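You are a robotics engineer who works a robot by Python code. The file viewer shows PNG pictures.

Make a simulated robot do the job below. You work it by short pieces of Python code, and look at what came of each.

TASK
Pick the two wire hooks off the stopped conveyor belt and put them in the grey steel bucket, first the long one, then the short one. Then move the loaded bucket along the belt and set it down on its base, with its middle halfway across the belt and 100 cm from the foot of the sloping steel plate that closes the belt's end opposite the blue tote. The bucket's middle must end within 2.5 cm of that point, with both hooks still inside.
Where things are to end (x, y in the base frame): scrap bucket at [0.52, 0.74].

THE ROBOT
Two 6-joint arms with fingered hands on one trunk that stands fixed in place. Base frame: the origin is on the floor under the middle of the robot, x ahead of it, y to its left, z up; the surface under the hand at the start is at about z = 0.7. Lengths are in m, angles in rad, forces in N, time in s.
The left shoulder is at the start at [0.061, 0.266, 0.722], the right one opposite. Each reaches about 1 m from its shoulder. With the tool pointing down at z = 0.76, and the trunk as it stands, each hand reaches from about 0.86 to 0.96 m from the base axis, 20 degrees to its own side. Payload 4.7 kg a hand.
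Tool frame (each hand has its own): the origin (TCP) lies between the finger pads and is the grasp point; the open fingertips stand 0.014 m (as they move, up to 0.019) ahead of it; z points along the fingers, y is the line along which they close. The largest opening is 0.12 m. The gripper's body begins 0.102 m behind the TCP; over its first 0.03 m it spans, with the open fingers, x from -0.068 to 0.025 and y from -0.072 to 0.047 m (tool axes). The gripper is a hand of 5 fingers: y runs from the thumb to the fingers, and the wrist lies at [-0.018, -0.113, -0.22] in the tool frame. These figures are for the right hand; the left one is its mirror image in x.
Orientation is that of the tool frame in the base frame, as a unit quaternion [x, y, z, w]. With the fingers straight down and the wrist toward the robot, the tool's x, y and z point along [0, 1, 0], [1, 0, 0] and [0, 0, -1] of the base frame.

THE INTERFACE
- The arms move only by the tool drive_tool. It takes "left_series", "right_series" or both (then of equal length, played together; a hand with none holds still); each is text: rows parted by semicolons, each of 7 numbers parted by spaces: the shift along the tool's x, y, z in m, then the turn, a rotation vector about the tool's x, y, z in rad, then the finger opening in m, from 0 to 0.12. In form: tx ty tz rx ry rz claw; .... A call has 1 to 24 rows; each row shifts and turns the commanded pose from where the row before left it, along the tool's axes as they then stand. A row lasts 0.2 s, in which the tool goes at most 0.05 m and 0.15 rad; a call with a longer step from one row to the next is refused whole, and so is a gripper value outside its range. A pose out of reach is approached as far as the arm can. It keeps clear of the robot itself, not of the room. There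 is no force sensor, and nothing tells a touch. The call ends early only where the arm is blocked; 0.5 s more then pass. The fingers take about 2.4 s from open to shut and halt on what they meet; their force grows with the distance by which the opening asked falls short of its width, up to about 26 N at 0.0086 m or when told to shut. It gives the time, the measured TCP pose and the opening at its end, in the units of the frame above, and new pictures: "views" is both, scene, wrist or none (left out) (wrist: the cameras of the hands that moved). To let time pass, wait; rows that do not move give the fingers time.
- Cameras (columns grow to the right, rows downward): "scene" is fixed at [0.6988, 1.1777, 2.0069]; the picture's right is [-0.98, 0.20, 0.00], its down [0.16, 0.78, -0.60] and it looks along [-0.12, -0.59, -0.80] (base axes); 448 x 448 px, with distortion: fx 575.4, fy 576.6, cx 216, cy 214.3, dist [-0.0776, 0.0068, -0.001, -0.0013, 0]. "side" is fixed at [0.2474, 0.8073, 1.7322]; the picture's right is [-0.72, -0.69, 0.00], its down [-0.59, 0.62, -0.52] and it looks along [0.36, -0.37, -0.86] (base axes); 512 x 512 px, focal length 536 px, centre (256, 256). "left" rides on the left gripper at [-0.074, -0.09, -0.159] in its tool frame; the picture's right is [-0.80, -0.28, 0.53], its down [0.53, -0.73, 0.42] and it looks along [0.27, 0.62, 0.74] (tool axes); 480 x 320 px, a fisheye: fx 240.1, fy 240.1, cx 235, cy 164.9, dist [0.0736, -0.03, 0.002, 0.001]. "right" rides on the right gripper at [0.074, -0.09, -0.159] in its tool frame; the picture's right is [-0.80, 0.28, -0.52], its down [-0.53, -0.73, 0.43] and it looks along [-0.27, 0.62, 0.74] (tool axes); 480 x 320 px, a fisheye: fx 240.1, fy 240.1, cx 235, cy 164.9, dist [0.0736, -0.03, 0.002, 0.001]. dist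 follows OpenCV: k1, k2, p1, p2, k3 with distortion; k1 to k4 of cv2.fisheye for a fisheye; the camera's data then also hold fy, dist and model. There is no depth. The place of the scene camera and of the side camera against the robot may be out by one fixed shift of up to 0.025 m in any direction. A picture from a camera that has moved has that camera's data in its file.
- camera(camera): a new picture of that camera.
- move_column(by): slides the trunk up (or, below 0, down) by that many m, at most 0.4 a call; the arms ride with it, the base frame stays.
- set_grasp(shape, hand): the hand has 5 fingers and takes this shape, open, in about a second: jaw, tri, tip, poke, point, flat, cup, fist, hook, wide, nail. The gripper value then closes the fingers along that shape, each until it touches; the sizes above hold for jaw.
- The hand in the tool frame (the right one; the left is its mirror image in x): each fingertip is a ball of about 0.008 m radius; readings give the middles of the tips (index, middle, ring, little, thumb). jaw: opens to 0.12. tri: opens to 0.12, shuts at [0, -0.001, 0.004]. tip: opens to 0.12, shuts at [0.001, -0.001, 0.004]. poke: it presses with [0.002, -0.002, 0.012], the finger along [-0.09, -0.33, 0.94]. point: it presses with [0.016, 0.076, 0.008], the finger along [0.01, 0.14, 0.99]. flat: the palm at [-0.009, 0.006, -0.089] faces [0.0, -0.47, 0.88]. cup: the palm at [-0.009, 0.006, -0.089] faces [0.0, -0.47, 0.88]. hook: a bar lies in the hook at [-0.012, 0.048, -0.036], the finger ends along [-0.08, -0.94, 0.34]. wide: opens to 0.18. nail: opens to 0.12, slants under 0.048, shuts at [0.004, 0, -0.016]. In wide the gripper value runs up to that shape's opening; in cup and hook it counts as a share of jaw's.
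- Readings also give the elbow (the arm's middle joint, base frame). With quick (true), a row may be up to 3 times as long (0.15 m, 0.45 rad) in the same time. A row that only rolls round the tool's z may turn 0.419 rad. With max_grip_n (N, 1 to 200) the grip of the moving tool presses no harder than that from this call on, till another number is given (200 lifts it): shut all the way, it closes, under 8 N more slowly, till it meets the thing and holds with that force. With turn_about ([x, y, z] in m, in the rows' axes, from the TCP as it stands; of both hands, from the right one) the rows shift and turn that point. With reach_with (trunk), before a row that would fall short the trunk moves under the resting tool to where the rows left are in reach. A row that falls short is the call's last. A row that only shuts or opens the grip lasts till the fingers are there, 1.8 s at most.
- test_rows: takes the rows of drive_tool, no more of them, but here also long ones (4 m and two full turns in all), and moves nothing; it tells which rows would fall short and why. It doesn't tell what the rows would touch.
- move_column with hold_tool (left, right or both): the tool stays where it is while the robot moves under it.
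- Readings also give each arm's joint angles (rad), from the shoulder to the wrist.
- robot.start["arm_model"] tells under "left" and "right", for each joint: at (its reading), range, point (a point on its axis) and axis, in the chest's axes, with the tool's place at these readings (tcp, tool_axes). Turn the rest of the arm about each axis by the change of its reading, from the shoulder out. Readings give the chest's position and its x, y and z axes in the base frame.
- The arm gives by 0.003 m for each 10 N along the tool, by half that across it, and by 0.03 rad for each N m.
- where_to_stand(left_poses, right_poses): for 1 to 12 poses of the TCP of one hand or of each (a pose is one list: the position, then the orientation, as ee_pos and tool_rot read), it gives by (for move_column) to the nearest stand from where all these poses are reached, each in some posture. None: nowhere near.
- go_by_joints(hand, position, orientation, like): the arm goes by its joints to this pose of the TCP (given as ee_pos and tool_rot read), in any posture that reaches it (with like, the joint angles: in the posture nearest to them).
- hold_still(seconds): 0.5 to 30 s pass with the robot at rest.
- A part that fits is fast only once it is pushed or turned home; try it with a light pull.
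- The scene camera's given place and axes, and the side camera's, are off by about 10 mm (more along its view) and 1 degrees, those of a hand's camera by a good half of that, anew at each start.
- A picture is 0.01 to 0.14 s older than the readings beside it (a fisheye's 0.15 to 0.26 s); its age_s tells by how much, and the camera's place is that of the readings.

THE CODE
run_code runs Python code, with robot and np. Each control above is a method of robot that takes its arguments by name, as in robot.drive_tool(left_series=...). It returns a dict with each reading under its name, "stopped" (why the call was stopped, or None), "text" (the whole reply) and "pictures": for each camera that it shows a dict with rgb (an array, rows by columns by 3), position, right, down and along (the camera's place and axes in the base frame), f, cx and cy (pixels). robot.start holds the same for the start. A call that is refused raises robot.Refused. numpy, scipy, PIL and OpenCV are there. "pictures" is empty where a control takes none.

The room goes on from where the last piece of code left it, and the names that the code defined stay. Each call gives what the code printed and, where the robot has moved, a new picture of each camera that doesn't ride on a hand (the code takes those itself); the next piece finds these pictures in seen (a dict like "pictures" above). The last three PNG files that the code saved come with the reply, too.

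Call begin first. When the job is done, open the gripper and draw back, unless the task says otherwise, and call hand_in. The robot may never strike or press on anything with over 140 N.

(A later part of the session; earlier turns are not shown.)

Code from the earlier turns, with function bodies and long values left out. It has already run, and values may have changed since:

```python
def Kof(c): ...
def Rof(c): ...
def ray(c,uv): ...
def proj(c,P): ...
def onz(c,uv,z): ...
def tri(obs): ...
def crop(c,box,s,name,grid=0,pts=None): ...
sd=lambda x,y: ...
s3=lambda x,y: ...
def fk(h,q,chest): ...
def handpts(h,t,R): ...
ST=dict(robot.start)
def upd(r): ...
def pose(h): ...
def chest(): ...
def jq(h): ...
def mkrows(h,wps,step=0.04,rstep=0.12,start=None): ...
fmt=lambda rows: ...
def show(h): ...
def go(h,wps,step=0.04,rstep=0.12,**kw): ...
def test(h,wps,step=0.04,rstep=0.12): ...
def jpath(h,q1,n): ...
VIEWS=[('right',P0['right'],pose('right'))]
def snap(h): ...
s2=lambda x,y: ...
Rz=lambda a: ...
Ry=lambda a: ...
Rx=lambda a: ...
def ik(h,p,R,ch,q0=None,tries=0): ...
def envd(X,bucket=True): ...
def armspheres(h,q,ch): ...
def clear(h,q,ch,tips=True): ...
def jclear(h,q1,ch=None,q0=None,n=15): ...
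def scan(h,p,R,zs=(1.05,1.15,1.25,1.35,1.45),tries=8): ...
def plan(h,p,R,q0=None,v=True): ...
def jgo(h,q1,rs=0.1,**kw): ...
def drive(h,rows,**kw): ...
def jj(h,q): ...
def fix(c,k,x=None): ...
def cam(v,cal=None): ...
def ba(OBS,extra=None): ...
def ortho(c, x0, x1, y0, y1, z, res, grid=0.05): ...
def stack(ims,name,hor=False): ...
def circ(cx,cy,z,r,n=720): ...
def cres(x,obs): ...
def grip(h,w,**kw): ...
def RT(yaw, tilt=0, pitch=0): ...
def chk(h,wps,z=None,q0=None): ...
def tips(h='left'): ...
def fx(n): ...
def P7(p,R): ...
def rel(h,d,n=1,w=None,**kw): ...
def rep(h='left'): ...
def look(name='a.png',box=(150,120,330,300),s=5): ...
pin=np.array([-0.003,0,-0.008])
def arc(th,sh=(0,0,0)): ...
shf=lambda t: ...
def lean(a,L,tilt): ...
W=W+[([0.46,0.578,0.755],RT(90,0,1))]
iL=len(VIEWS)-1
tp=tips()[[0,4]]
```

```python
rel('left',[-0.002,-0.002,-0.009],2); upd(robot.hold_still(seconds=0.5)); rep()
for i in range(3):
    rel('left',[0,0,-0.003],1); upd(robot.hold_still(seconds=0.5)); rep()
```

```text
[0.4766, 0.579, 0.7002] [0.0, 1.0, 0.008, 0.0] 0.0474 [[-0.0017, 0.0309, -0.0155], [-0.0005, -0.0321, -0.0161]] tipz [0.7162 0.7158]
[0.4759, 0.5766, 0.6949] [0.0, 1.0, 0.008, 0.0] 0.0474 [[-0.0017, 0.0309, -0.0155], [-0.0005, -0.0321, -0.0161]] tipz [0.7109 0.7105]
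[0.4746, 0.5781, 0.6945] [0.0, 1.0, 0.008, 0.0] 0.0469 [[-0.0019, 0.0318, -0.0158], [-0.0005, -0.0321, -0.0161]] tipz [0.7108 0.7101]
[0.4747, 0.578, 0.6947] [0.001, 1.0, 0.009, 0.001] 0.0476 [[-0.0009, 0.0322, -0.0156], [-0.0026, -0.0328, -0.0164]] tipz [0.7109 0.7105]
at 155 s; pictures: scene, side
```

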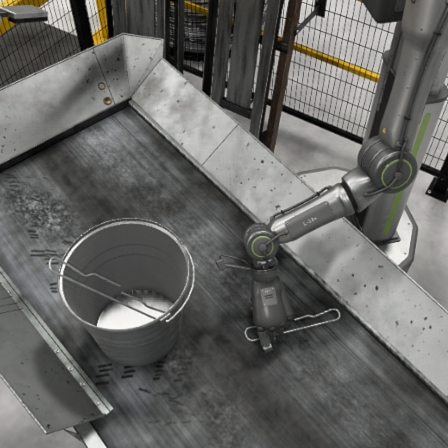

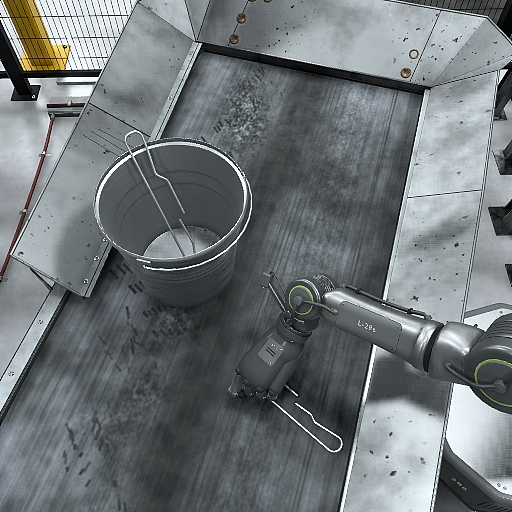

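```python
rel('left',[0,0,0.001],1)
grip('left',0.0,max_grip_n=5); upd(robot.hold_still(seconds=1.0)); rep()
look('a.png')
if ST['left_width']>0.02:
    rel('left',[-0.002,0.0,0.032],5); upd(robot.hold_still(seconds=0.5)); rep()
c=look('b.png')
```

```text
grip 0.0 -> 0.0355 [[-0.0034, 0.0236, -0.0151], [0.0114, -0.0039, -0.0565], [0.0303, -0.0074, -0.0661], [0.0428, -0.0104, -0.0745], [-0.0025, -0.0272, -0.0174]] None
[0.4751, 0.5767, 0.6933] [0.001, 1.0, 0.009, 0.001] 0.032 [[-0.0037, 0.0249, -0.016], [-0.0016, -0.0246, -0.0168]] tipz [0.7098 0.7097]
[0.4734, 0.5766, 0.7222] [0.001, 1.0, 0.01, 0.0] 0.0286 [[-0.0033, 0.023, -0.0148], [-0.0017, -0.0237, -0.0171]] tipz [0.7375 0.7388]
at 159 s; pictures: scene, side, a.png, b.png
```

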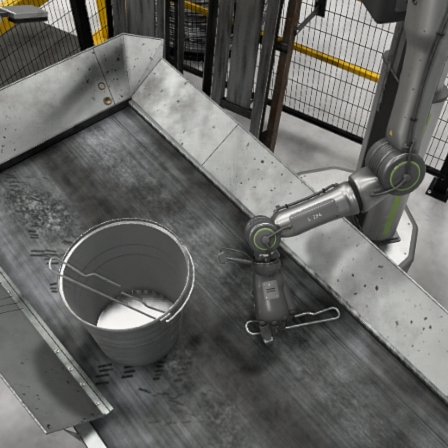

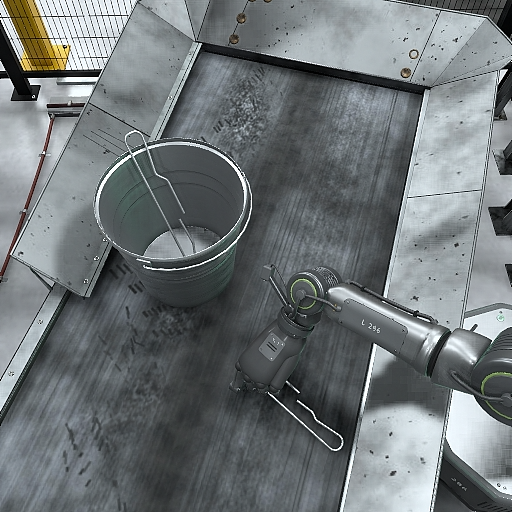

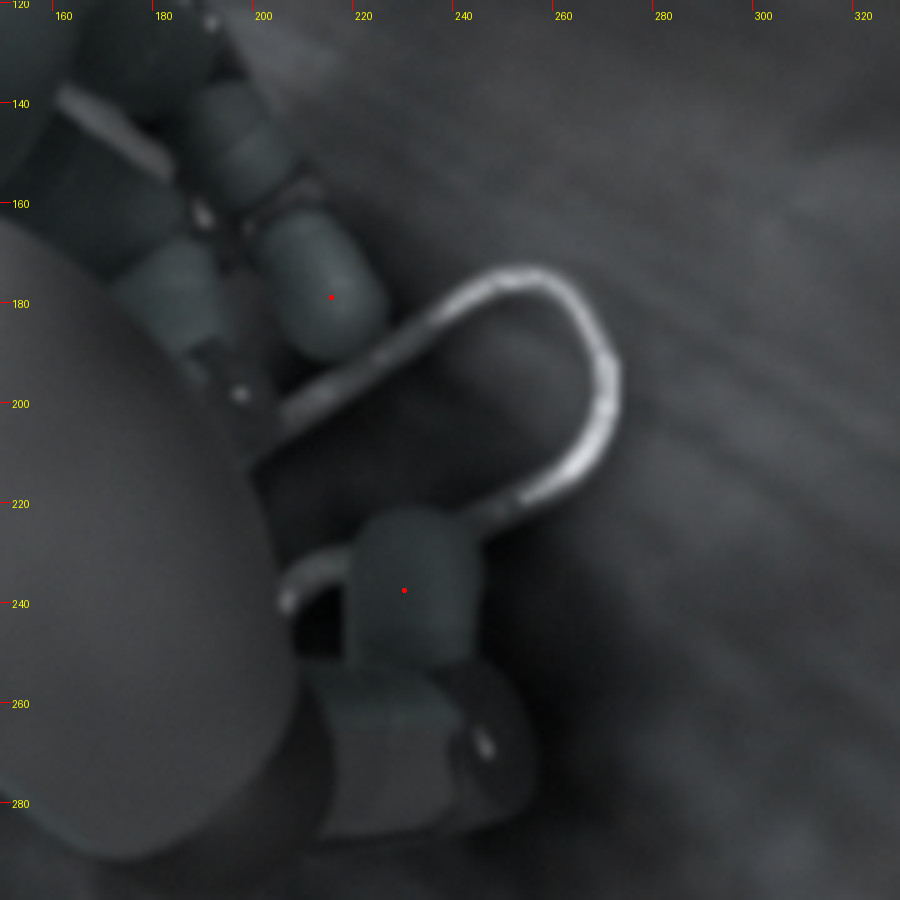

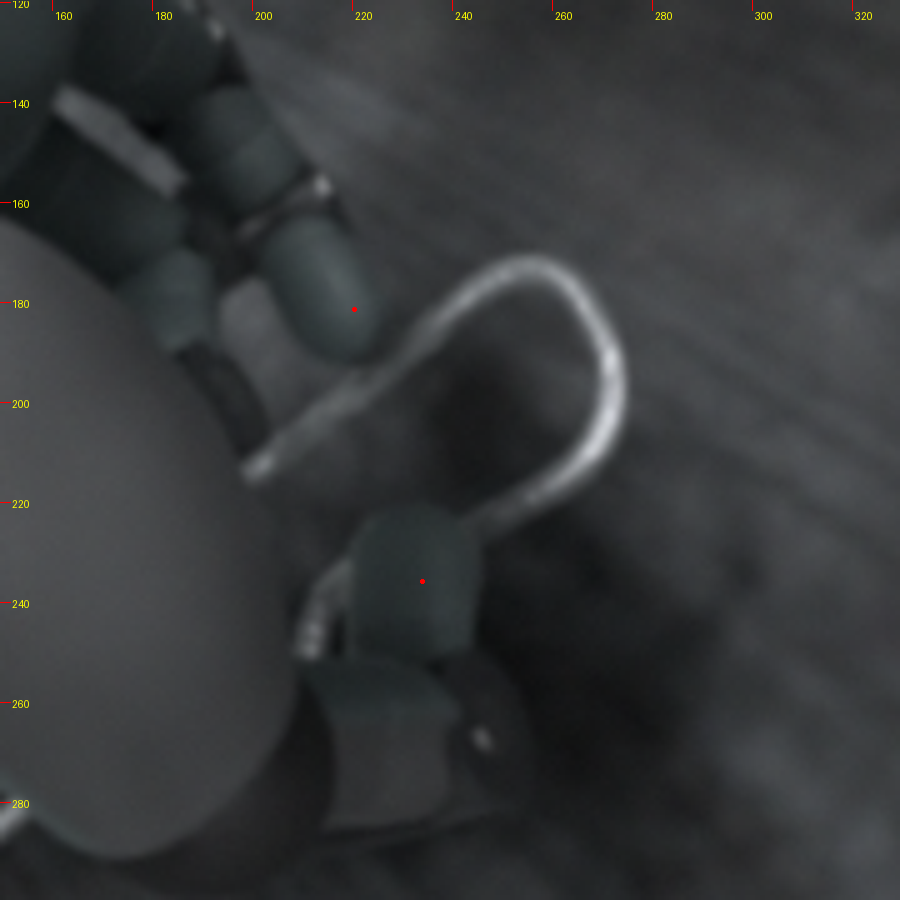

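```python
W=[([0.473,0.577,0.765],RT(90,12,1)),([0.473,0.577,0.83],RT(90,30,1)),([0.47,0.577,0.875],RT(88,45,1)),([0.47,0.577,0.903],RT(82,53)),([0.50,0.57,0.96],RT(68,58))]
W2=[([0.54,0.56,1.20],RT(45,58)),([0.76,0.55,1.20],RT(35,58)),([0.755,0.555,1.0],RT(35,45)),([0.75,0.56,0.93],RT(35,30))]
chk('left',W+W2)
go('left',W,step=0.01,rstep=0.04); upd(robot.hold_still(seconds=0.5)); rep()
c=look('a.png')
cs,cc=fx('side'),fx('scene')
crop(cc,(180,220,400,400),5,'c.png',20)
```

```text
[0.473 0.577 0.765] e 0.000 [-0.03  0.4   0.    1.46 -0.29 -1.27  1.74] {'belt': 0.094, 'bucket': 0.09}
[0.473 0.577 0.83 ] e 0.000 [-0.18  0.44  0.    1.7  -0.31 -1.12  1.95] {}
[0.47  0.577 0.875] e 0.000 [-0.3   0.47  0.    1.8  -0.4  -0.9   2.17] {}
[0.47  0.577 0.903] e 0.000 [-0.36  0.54  0.    1.82 -0.41 -0.7   2.29] {}
[0.5  0.57 0.96] e 0.000 [-0.36  0.71  0.    1.84 -0.19 -0.49  2.21] {}
[0.54 0.56 1.2 ] e 0.000 [-0.47  1.55  0.    2.03 -0.01 -0.27  2.71] {}
[0.76 0.55 1.2 ] e 0.000 [ 0.38  0.97  0.    1.39  1.31 -0.74  0.82] {}
[0.755 0.555 1.   ] e 0.000 [ 0.37  0.74  0.    1.11  1.16 -0.69  0.47] {'bucket': 0.045}
[0.75 0.56 0.93] e 0.000 [ 0.41  0.66  0.    1.03  0.82 -0.74  0.5 ] {'bucket': -0.006}
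MSG ["left joints allow a turn about the tool's z of: [0.698, -1.222]"]
MSG ["left joints allow a turn about the tool's z of: [0.349, -2.094]"]
t 166.7 left [0.5004, 0.5725, 0.9613] [0.164, 0.859, -0.092, 0.476] w 0.0279 q [-0.365, 0.712, 0.0, 1.845, -0.194, -0.497, 2.217] chestz 1.4424 stopped None
[0.5007, 0.5729, 0.9613] [0.163, 0.86, -0.092, 0.476] 0.0279 [[-0.0033, 0.023, -0.0148], [-0.0028, -0.0221, -0.0176]] tipz [0.9719 0.9731]
at 167 s; pictures: scene, side, a.png, c.png
```

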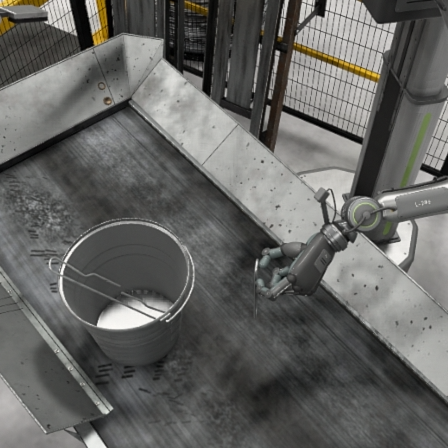

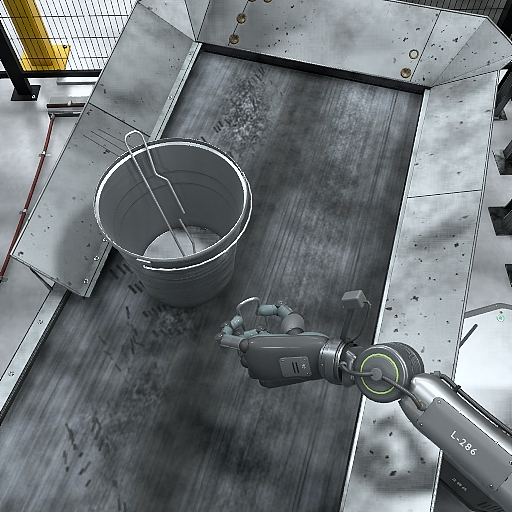

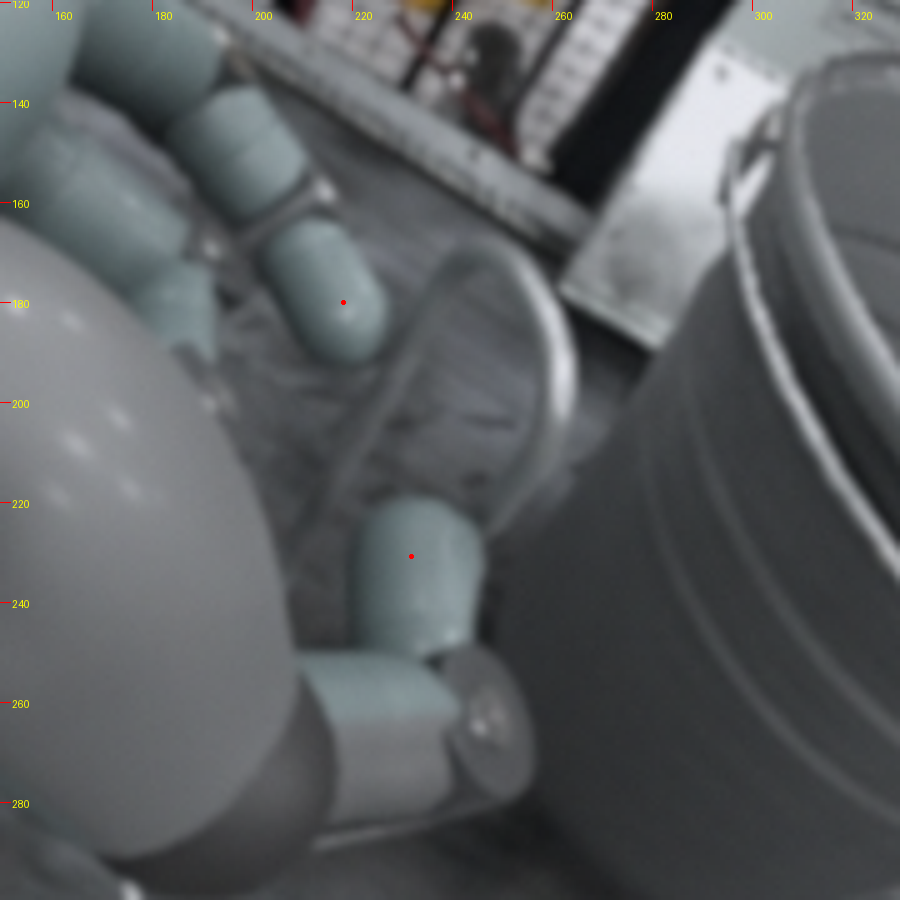

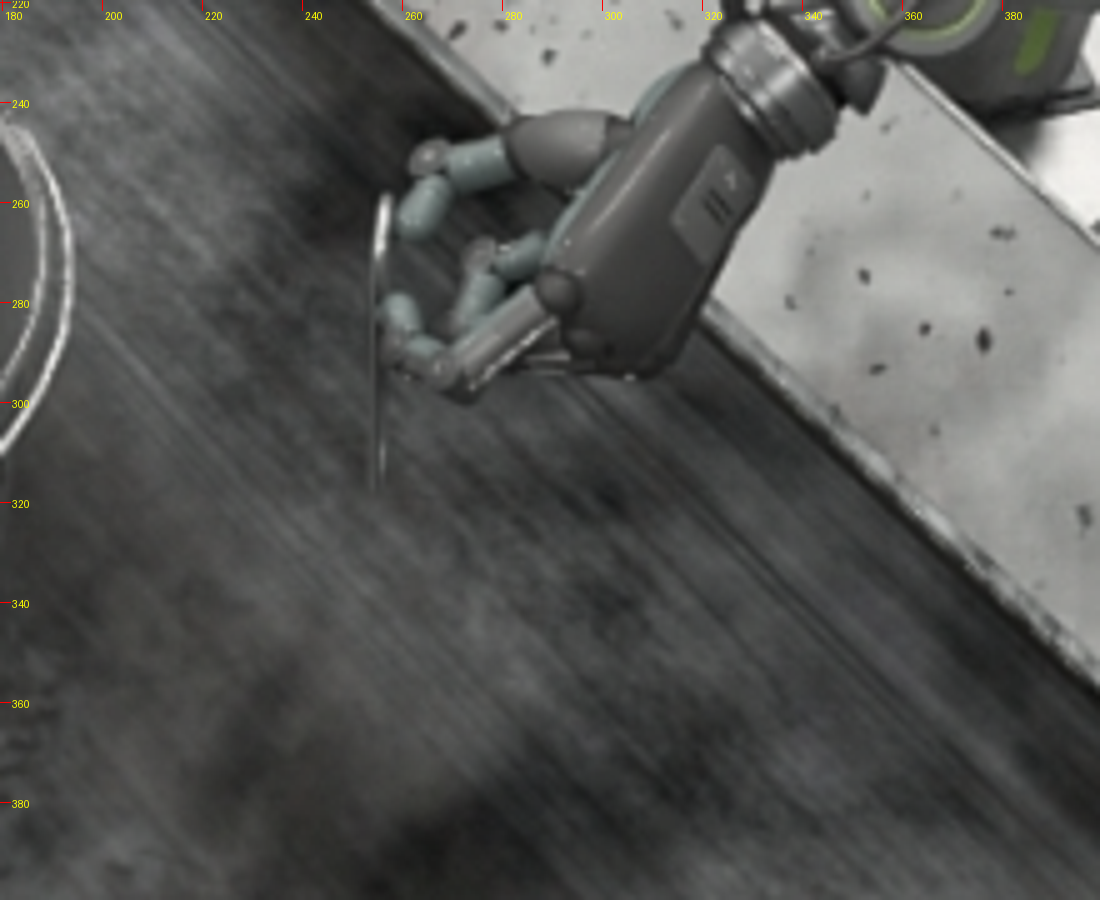

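```python
top=tri([(cam('S'),(133,130.5)),(cam('C'),(49.5,261))]); mid=tri([(cam('S'),(179,218)),(cam('C'),(120.5,291.5))]); print(top,mid)
d=(mid[0]-top[0]); d/=np.linalg.norm(d); print('low end',top[0]+d*0.37)
W=[([0.53,0.53,1.05],RT(66,54)),([0.57,0.50,1.14],RT(62,50)),([0.61,0.50,1.20],RT(60,48)),([0.70,0.52,1.20],RT(58,46)),([0.785,0.545,1.20],RT(56,44))]
W2=[([0.785,0.545,1.05],RT(56,40)),([0.785,0.545,0.96],RT(56,34)),([0.785,0.545,0.915],RT(56,30))]
chk('left',W+W2); test('left',W)
```

```text
(array([0.9134, 0.4626, 0.9784]), [array([-0.2,  0.7]), array([-0.3, -0.6])]) (array([0.7854, 0.4829, 0.8408]), [array([ 0.1, -0.3]), array([0.1, 0.2])])
low end [0.6628 0.5024 0.7092]
[0.53 0.53 1.05] e 0.000 [-0.29  0.82  0.    2.1   0.03 -0.84  2.06] {}
[0.57 0.5  1.14] e 0.000 [-0.1   0.96  0.    2.23  0.26 -1.12  1.98] {}
[0.61 0.5  1.2 ] e 0.000 [ 0.07  1.06  0.    2.19  0.43 -1.22  1.94] {}
[0.7  0.52 1.2 ] e 0.000 [ 0.29  0.93  0.    1.91  0.49 -1.21  1.65] {}
[0.785 0.545 1.2  ] e 0.000 [ 0.49  0.84  0.    1.57  0.53 -1.14  1.4 ] {}
[0.785 0.545 1.05 ] e 0.000 [ 0.41  0.67  0.    1.38  0.39 -0.93  1.28] {}
[0.785 0.545 0.96 ] e 0.000 [ 0.43  0.57  0.    1.17  0.29 -0.83  1.19] {'bucket': 0.028}
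[0.785 0.545 0.915] e 0.000 [ 0.46  0.53  0.    1.04  0.23 -0.78  1.15] {'bucket': 0.001}
14 every row is in reach
left fingertips at the last pose, as now bent (base frame): [[0.791, 0.567, 1.212], [0.738, 0.57, 1.241], [0.72, 0.58, 1.233], [0.708, 0.587, 1.227], [0.765, 0.53, 1.213]]
at 167 s; pictures: scene, side
```

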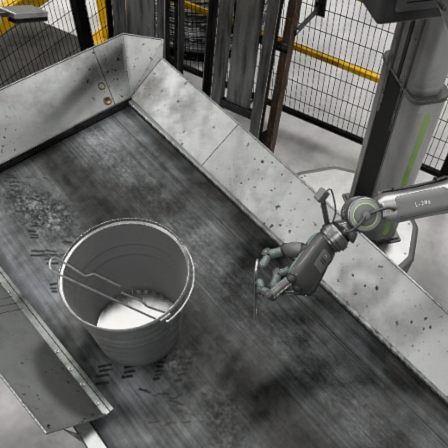

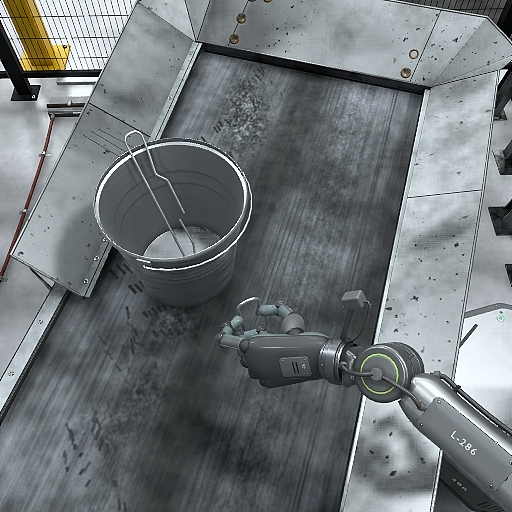

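```python
W=[([0.52,0.53,1.05],RT(66,56)),([0.55,0.50,1.14],RT(62,55)),([0.58,0.49,1.21],RT(58,55)),([0.70,0.52,1.21],RT(56,55)),([0.79,0.54,1.21],RT(56,54))]
chk('left',W); test('left',W)
go('left',W,step=0.014,rstep=0.04); upd(robot.hold_still(seconds=1.0)); rep()
c=look('a.png')
cs,cc=fx('side'),fx('scene')
p,R=pose('left'); g=p+R@pin; ln=np.array([g-[0,0,s] for s in np.linspace(0,0.207,6)]); print(ln[-1])
crop(cs,(40,60,300,320),4,'b.png',20,proj(cs,ln)); crop(cc,(20,160,240,380),4,'c.png',20,proj(cc,ln))
```

```text
[0.52 0.53 1.05] e 0.000 [-0.32  0.82  0.    2.1  -0.02 -0.79  2.12] {}
[0.55 0.5  1.14] e 0.000 [-0.2   0.99  0.    2.25  0.17 -0.99  2.11] {}
[0.58 0.49 1.21] e 0.000 [-0.08  1.16  0.    2.27  0.35 -1.03  2.14] {}
[0.7  0.52 1.21] e 0.000 [ 0.21  0.97  0.    1.9   0.52 -0.99  1.75] {}
[0.79 0.54 1.21] e 0.000 [ 0.44  0.85  0.    1.59  0.55 -0.96  1.5 ] {}
15 every row is in reach
left fingertips at the last pose, as now bent (base frame): [[0.794, 0.563, 1.22], [0.737, 0.569, 1.241], [0.721, 0.577, 1.229], [0.71, 0.584, 1.221], [0.768, 0.526, 1.221]]
MSG ["left joints allow a turn about the tool's z of: [0.873, -1.396]"]
MSG ["left joints allow a turn about the tool's z of: [0.524, -2.443]"]
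t 176.1 left [0.7893, 0.5398, 1.2083] [0.261, 0.851, -0.133, 0.436] w 0.0277 q [0.426, 0.857, 0.0, 1.607, 0.552, -0.962, 1.515] chestz 1.4421 stopped None
[0.7894, 0.5397, 1.2082] [0.261, 0.851, -0.133, 0.436] 0.0277 [[-0.0027, 0.0227, -0.0147], [-0.0028, -0.0221, -0.0176]] tipz [1.219  1.2207]
[0.7855 0.5423 1.0083]
at 177 s; pictures: scene, side, a.png, b.png, c.png
```

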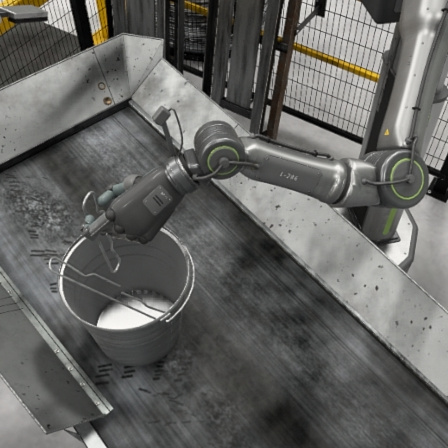

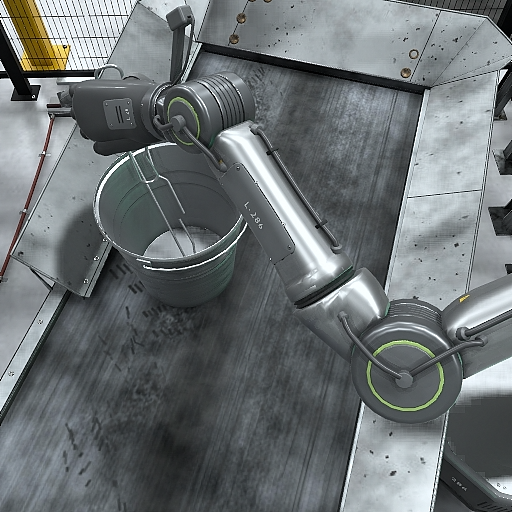

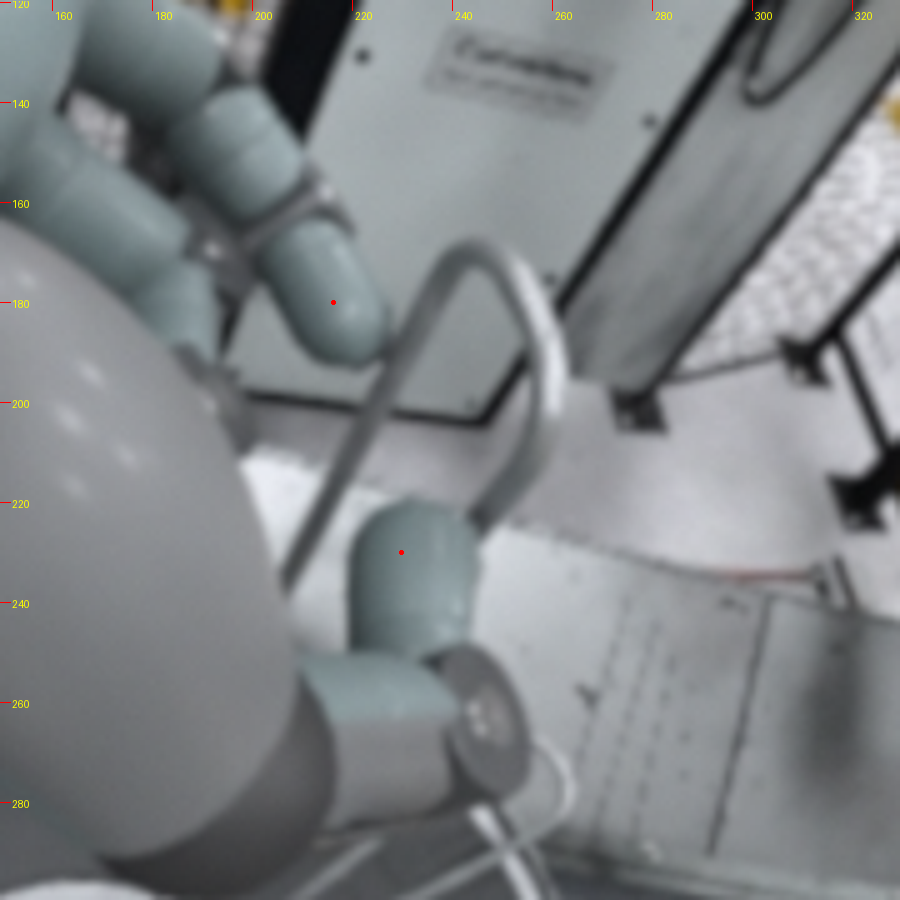

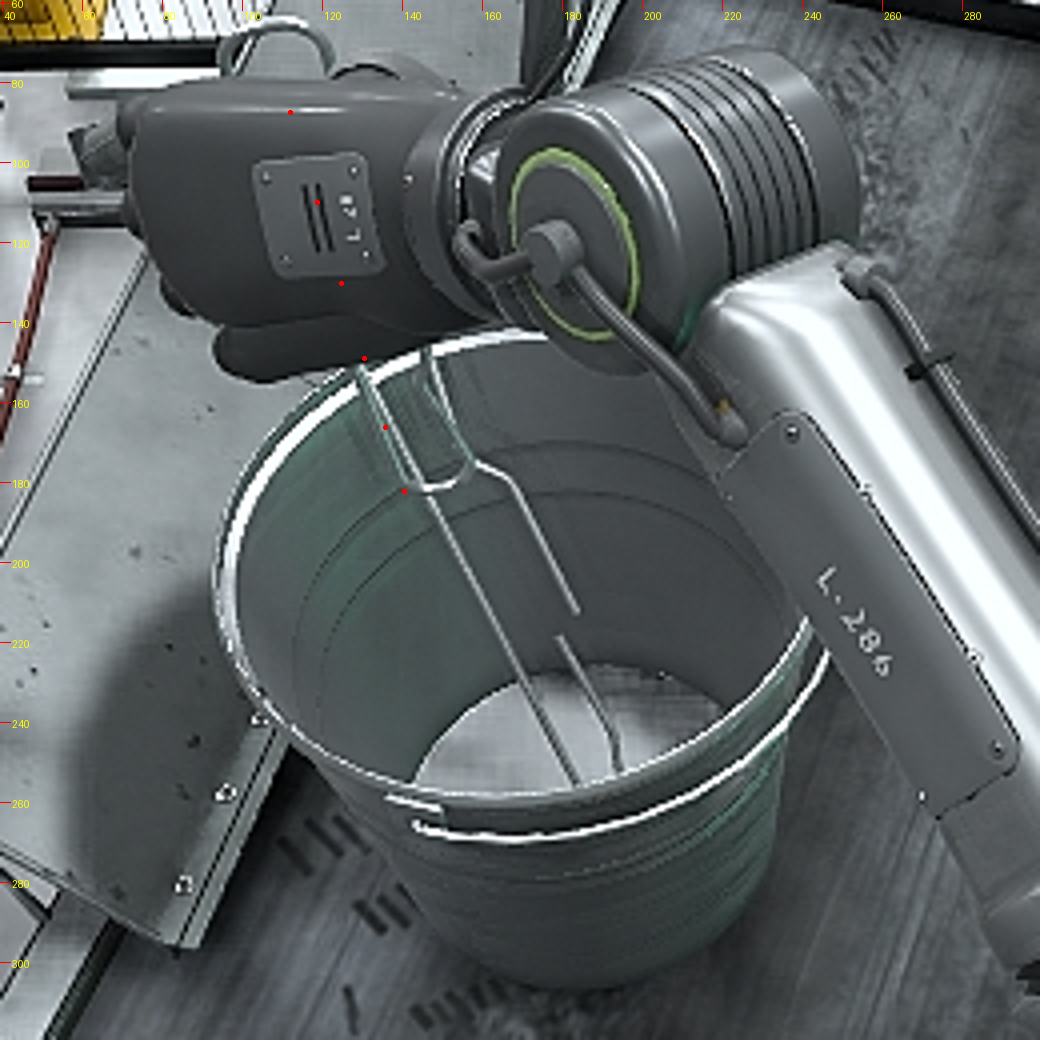

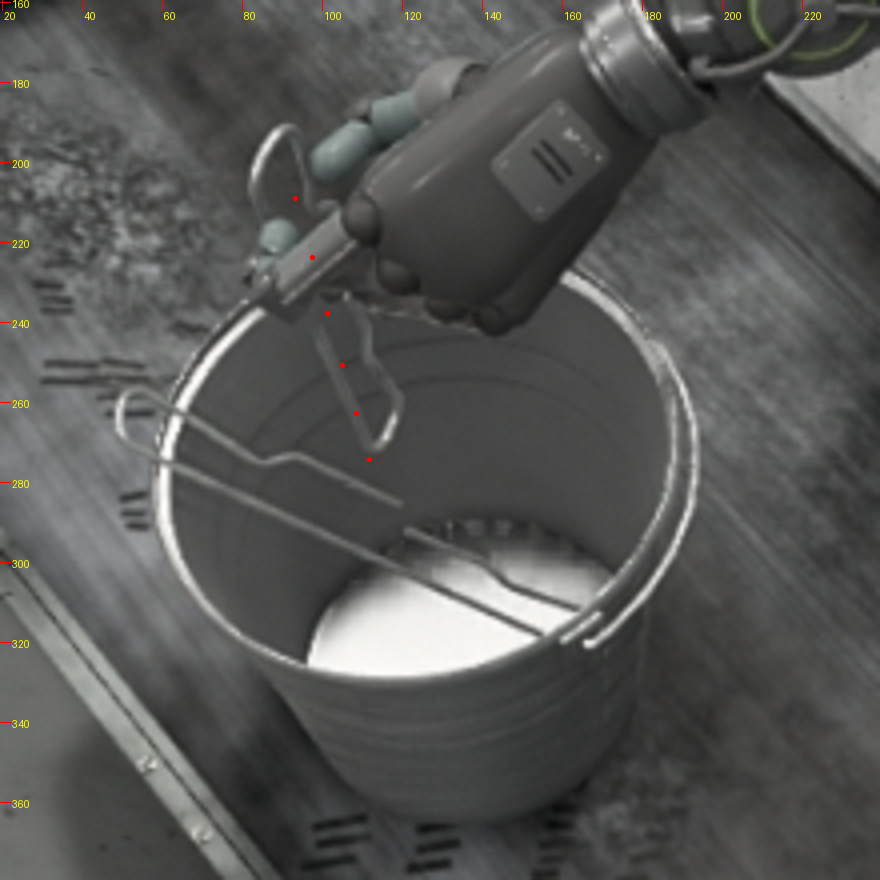

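```python
W=[([0.79,0.549,1.08],RT(56,48)),([0.79,0.549,1.0],RT(56,40)),([0.79,0.549,0.955],RT(56,32))]
chk('left',W)
go('left',W,step=0.014,rstep=0.04); upd(robot.hold_still(seconds=0.6)); rep()
c=look('a.png')
cs,cc=fx('side'),fx('scene')
p,R=pose('left'); g=p+R@pin; ln=np.array([g-[0,0,s] for s in np.linspace(0,0.207,6)]); print(ln[-1])
crop(cs,(60,100,300,320),4,'b.png',20,proj(cs,ln)); crop(cc,(20,160,240,380),4,'c.png',20,proj(cc,ln))
```

```text
[0.79  0.549 1.08 ] e 0.000 [ 0.38  0.71  0.    1.41  0.46 -0.83  1.35] {}
[0.79  0.549 1.   ] e 0.000 [ 0.41  0.62  0.    1.26  0.37 -0.81  1.24] {'bucket': 0.055}
[0.79  0.549 0.955] e 0.000 [ 0.45  0.57  0.    1.14  0.28 -0.85  1.17] {'bucket': 0.025}
MSG ["left joints allow a turn about the tool's z of: [0.524, -1.396]"]
t 181.5 left [0.7897, 0.5481, 0.9558] [0.28, 0.92, -0.082, 0.262] w 0.0275 q [0.45, 0.572, 0.0, 1.157, 0.279, -0.86, 1.173] chestz 1.4421 stopped None
[0.7894, 0.5481, 0.9554] [0.28, 0.92, -0.083, 0.262] 0.0275 [[-0.0027, 0.0227, -0.0147], [-0.0028, -0.0221, -0.0176]] tipz [0.9692 0.972 ]
[0.788  0.5491 0.7568]
at 182 s; pictures: scene, side, a.png, b.png, c.png
```

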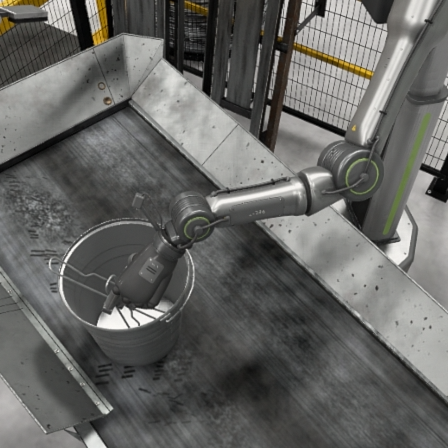

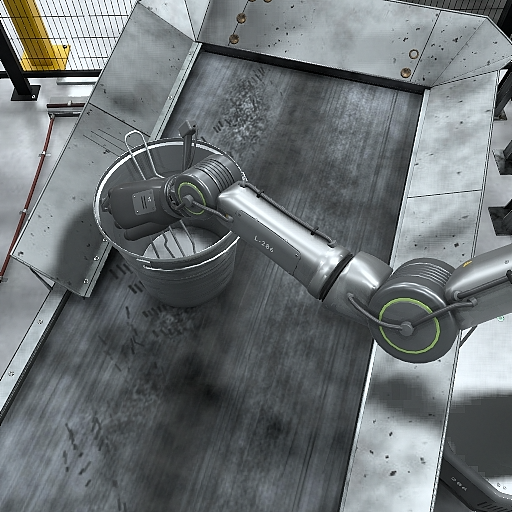

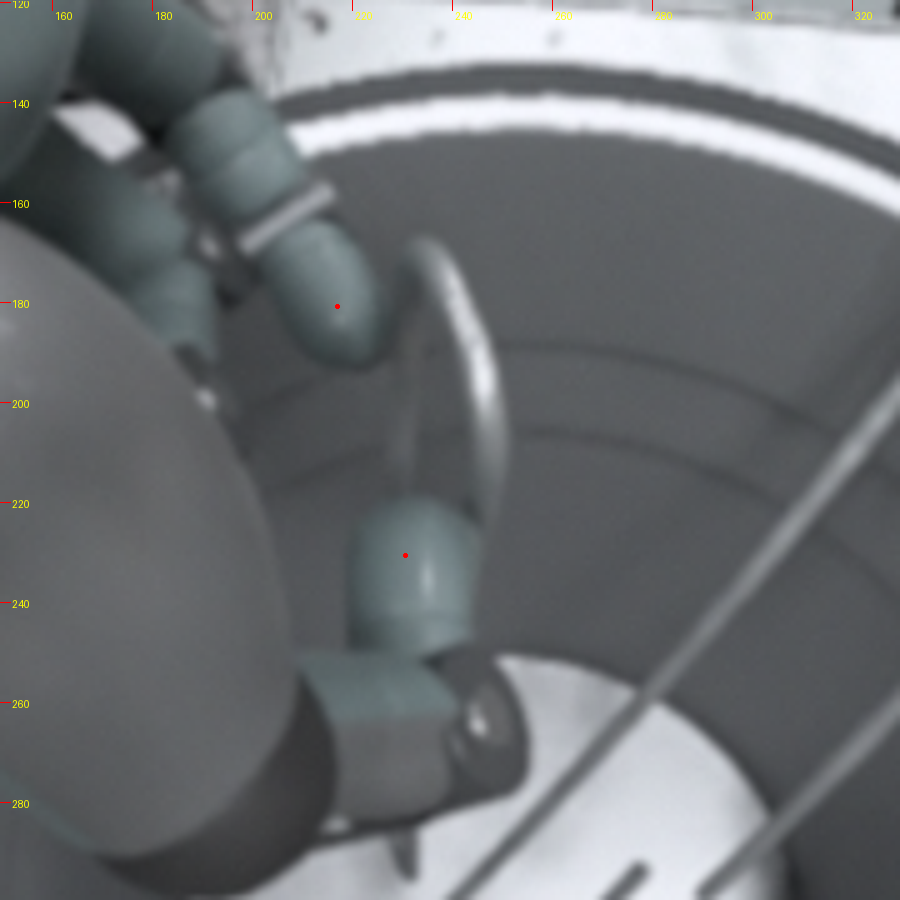

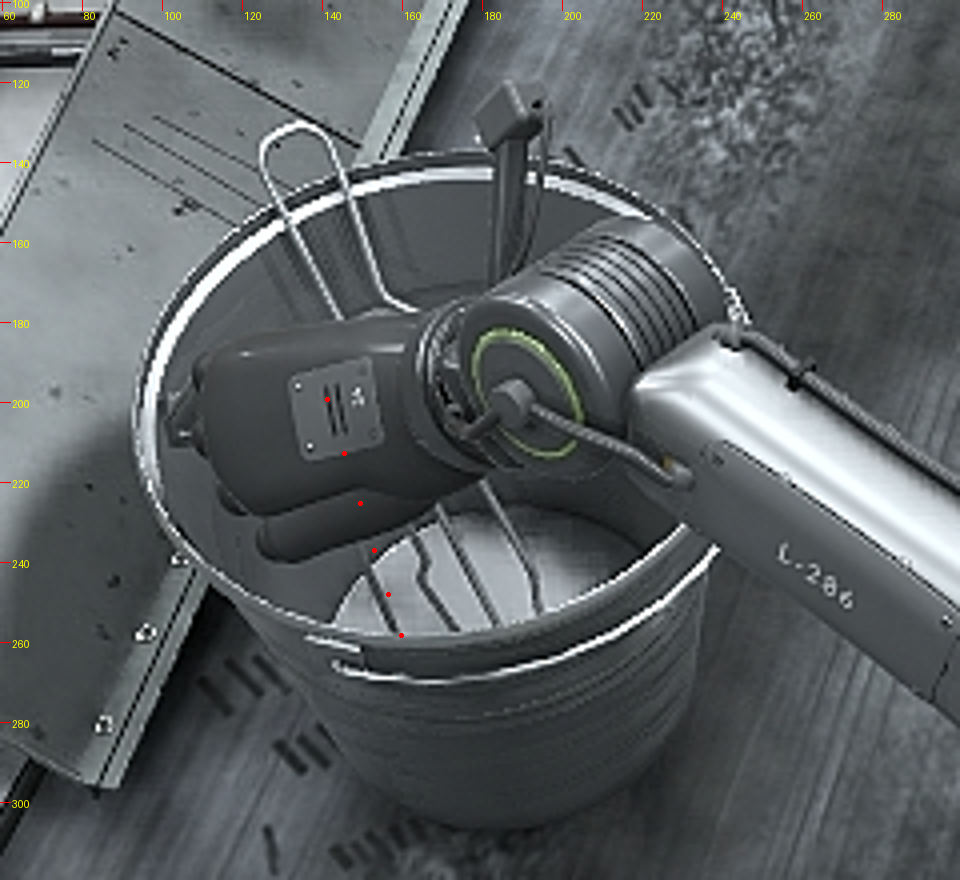

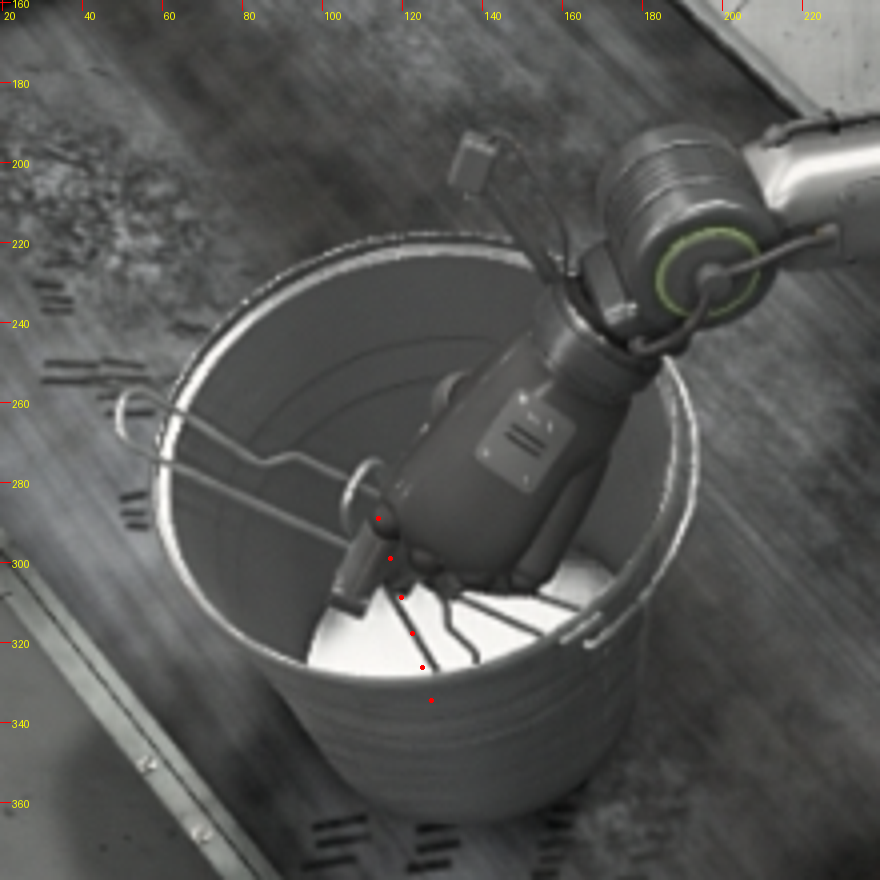

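```python
W=[([0.795,0.541,0.93],RT(56,28)),([0.798,0.538,0.913],RT(56,26)),([0.812,0.531,0.908],RT(56,26))]
chk('left',W)
go('left',W,step=0.008,rstep=0.03); rep()
grip('left',0.046); upd(robot.hold_still(seconds=1.5)); rep()
look('a.png',box=(100,80,400,320),s=3)
W=[([0.80,0.535,0.98],RT(56,26)),([0.74,0.52,1.08],RT(50,15))]
go('left',W,step=0.02,rstep=0.06)
cs,cc=fx('side'),fx('scene')
crop(cs,(60,100,300,320),4,'b.png',20); crop(cc,(20,160,240,380),4,'c.png',20)
```

```text
[0.795 0.541 0.93 ] e 0.000 [ 0.49  0.53  0.    1.06  0.21 -0.85  1.14] {'bucket': 0.016}
[0.798 0.538 0.913] e 0.000 [ 0.52  0.5   0.    0.99  0.17 -0.83  1.13] {'bucket': 0.012}
[0.812 0.531 0.908] e 0.000 [ 0.56  0.49  0.    0.91  0.15 -0.79  1.13] {'bucket': 0.016}
MSG ["left joints allow a turn about the tool's z of: [0.524, -0.873]"]
t 184.7 left [0.8124, 0.5314, 0.9081] [0.286, 0.932, -0.065, 0.215] w 0.0274 q [0.559, 0.487, 0.0, 0.918, 0.15, -0.796, 1.129] chestz 1.442 stopped None
[0.8124, 0.5314, 0.9081] [0.286, 0.932, -0.065, 0.215] 0.0274 [[-0.0027, 0.0227, -0.0147], [-0.0028, -0.0221, -0.0176]] tipz [0.9225 0.9251]
grip 0.046 -> 0.0461 [[-0.0022, 0.0318, -0.0154], [0.0098, -0.0048, -0.0552], [0.0301, -0.0098, -0.0679], [0.0424, -0.0094, -0.074], [-0.0024, -0.0317, -0.0155]] None
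[0.8141, 0.5302, 0.9073] [0.286, 0.932, -0.065, 0.215] 0.0461 [[-0.0022, 0.0318, -0.0154], [-0.0024, -0.0317, -0.0155]] tipz [0.9222 0.9222]
MSG ["left joints allow a turn about the tool's z of: [2.269, -1.222]"]
t 190.4 left [0.7383, 0.5189, 1.0801] [0.337, 0.932, -0.04, 0.124] w 0.0461 q [0.497, 0.648, 0.0, 1.566, 0.251, -1.477, 1.037] chestz 1.4424 stopped None
at 190 s; pictures: scene, side, a.png, b.png, c.png
```

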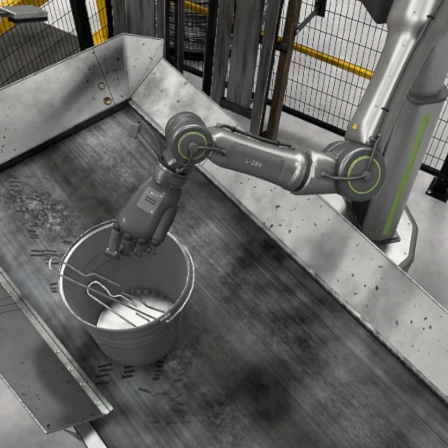

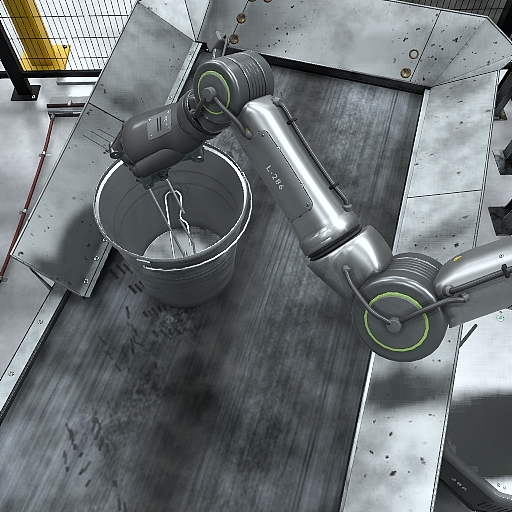

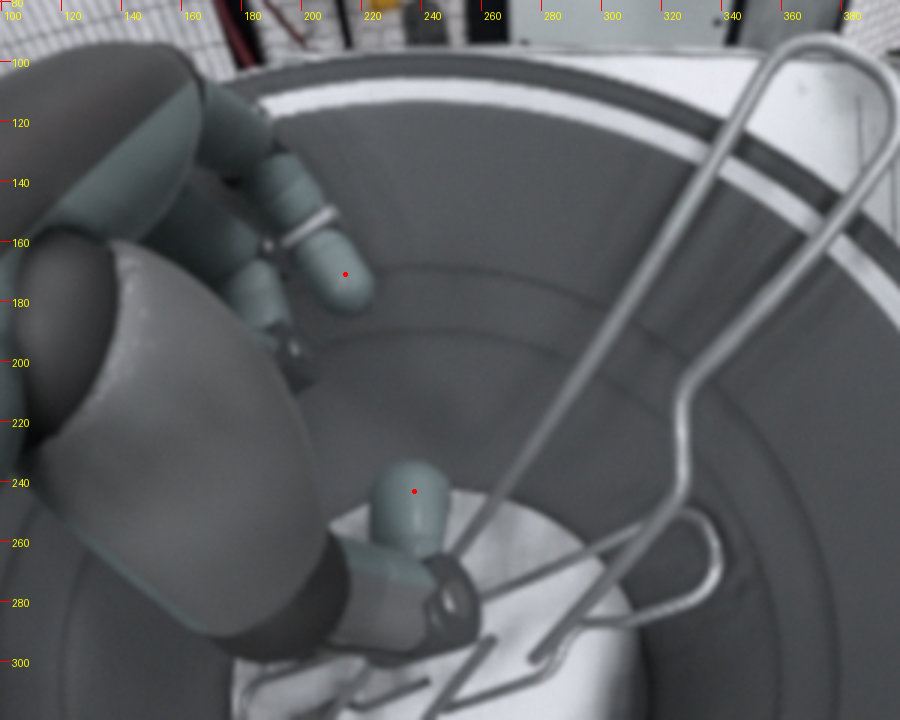

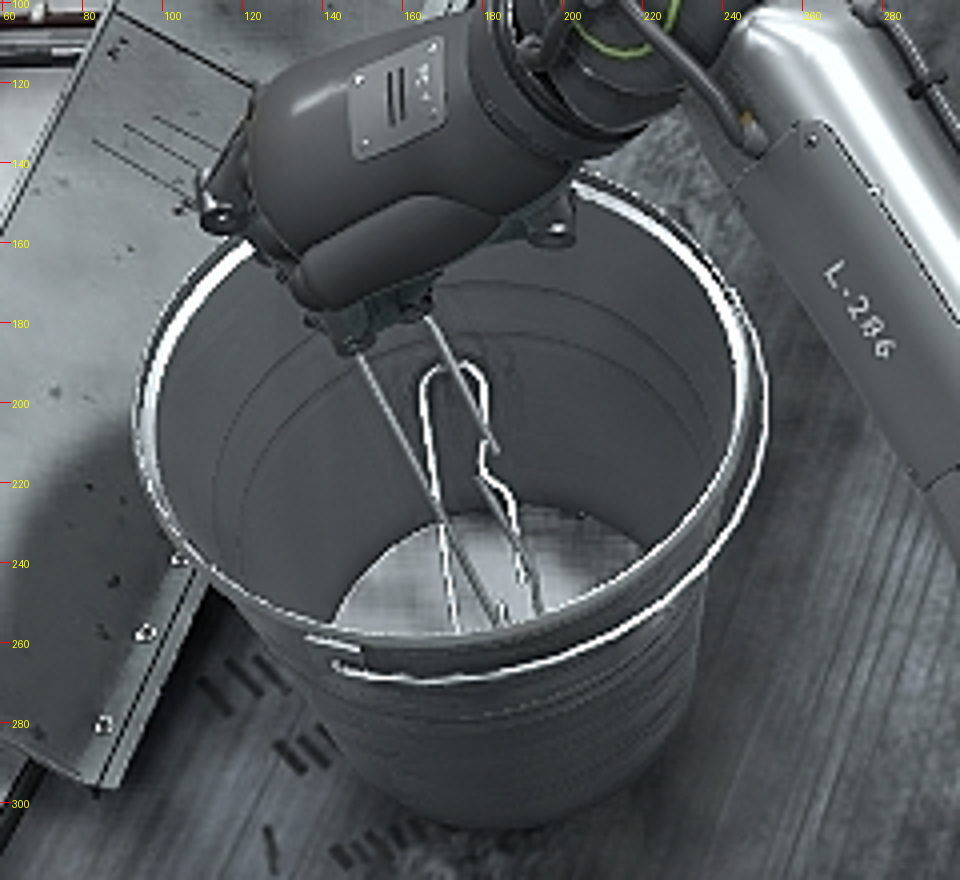

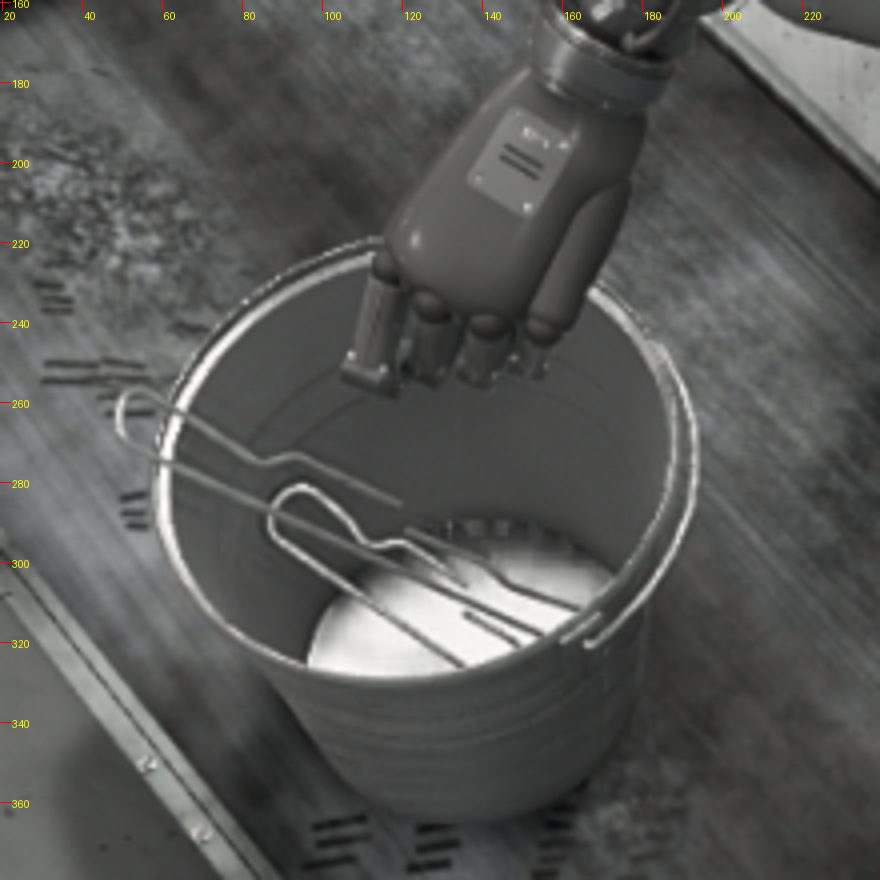

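```python
W=[([0.64,0.50,1.15],RT(35,40)),([0.62,0.42,1.2],RT(20,85)),([0.62,0.40,1.22],RT(10,110))]
chk('left',W); test('left',W)
```

```text
[0.64 0.5  1.15] e 0.000 [ 0.12  1.05  0.    1.89  0.89 -0.95  1.22] {}
[0.62 0.42 1.2 ] e 0.000 [ 0.01  0.92  0.    1.73  2.13 -0.47  0.33] {}
[0.62 0.4  1.22] e 0.000 [ 0.1   0.75  0.    1.52  2.67 -0.75 -0.01] {}
16 every row is in reach
left fingertips at the last pose, as now bent (base frame): [[0.649, 0.423, 1.217], [0.608, 0.45, 1.192], [0.604, 0.452, 1.17], [0.601, 0.454, 1.155], [0.586, 0.413, 1.217]]
at 190 s; pictures: scene, side
```

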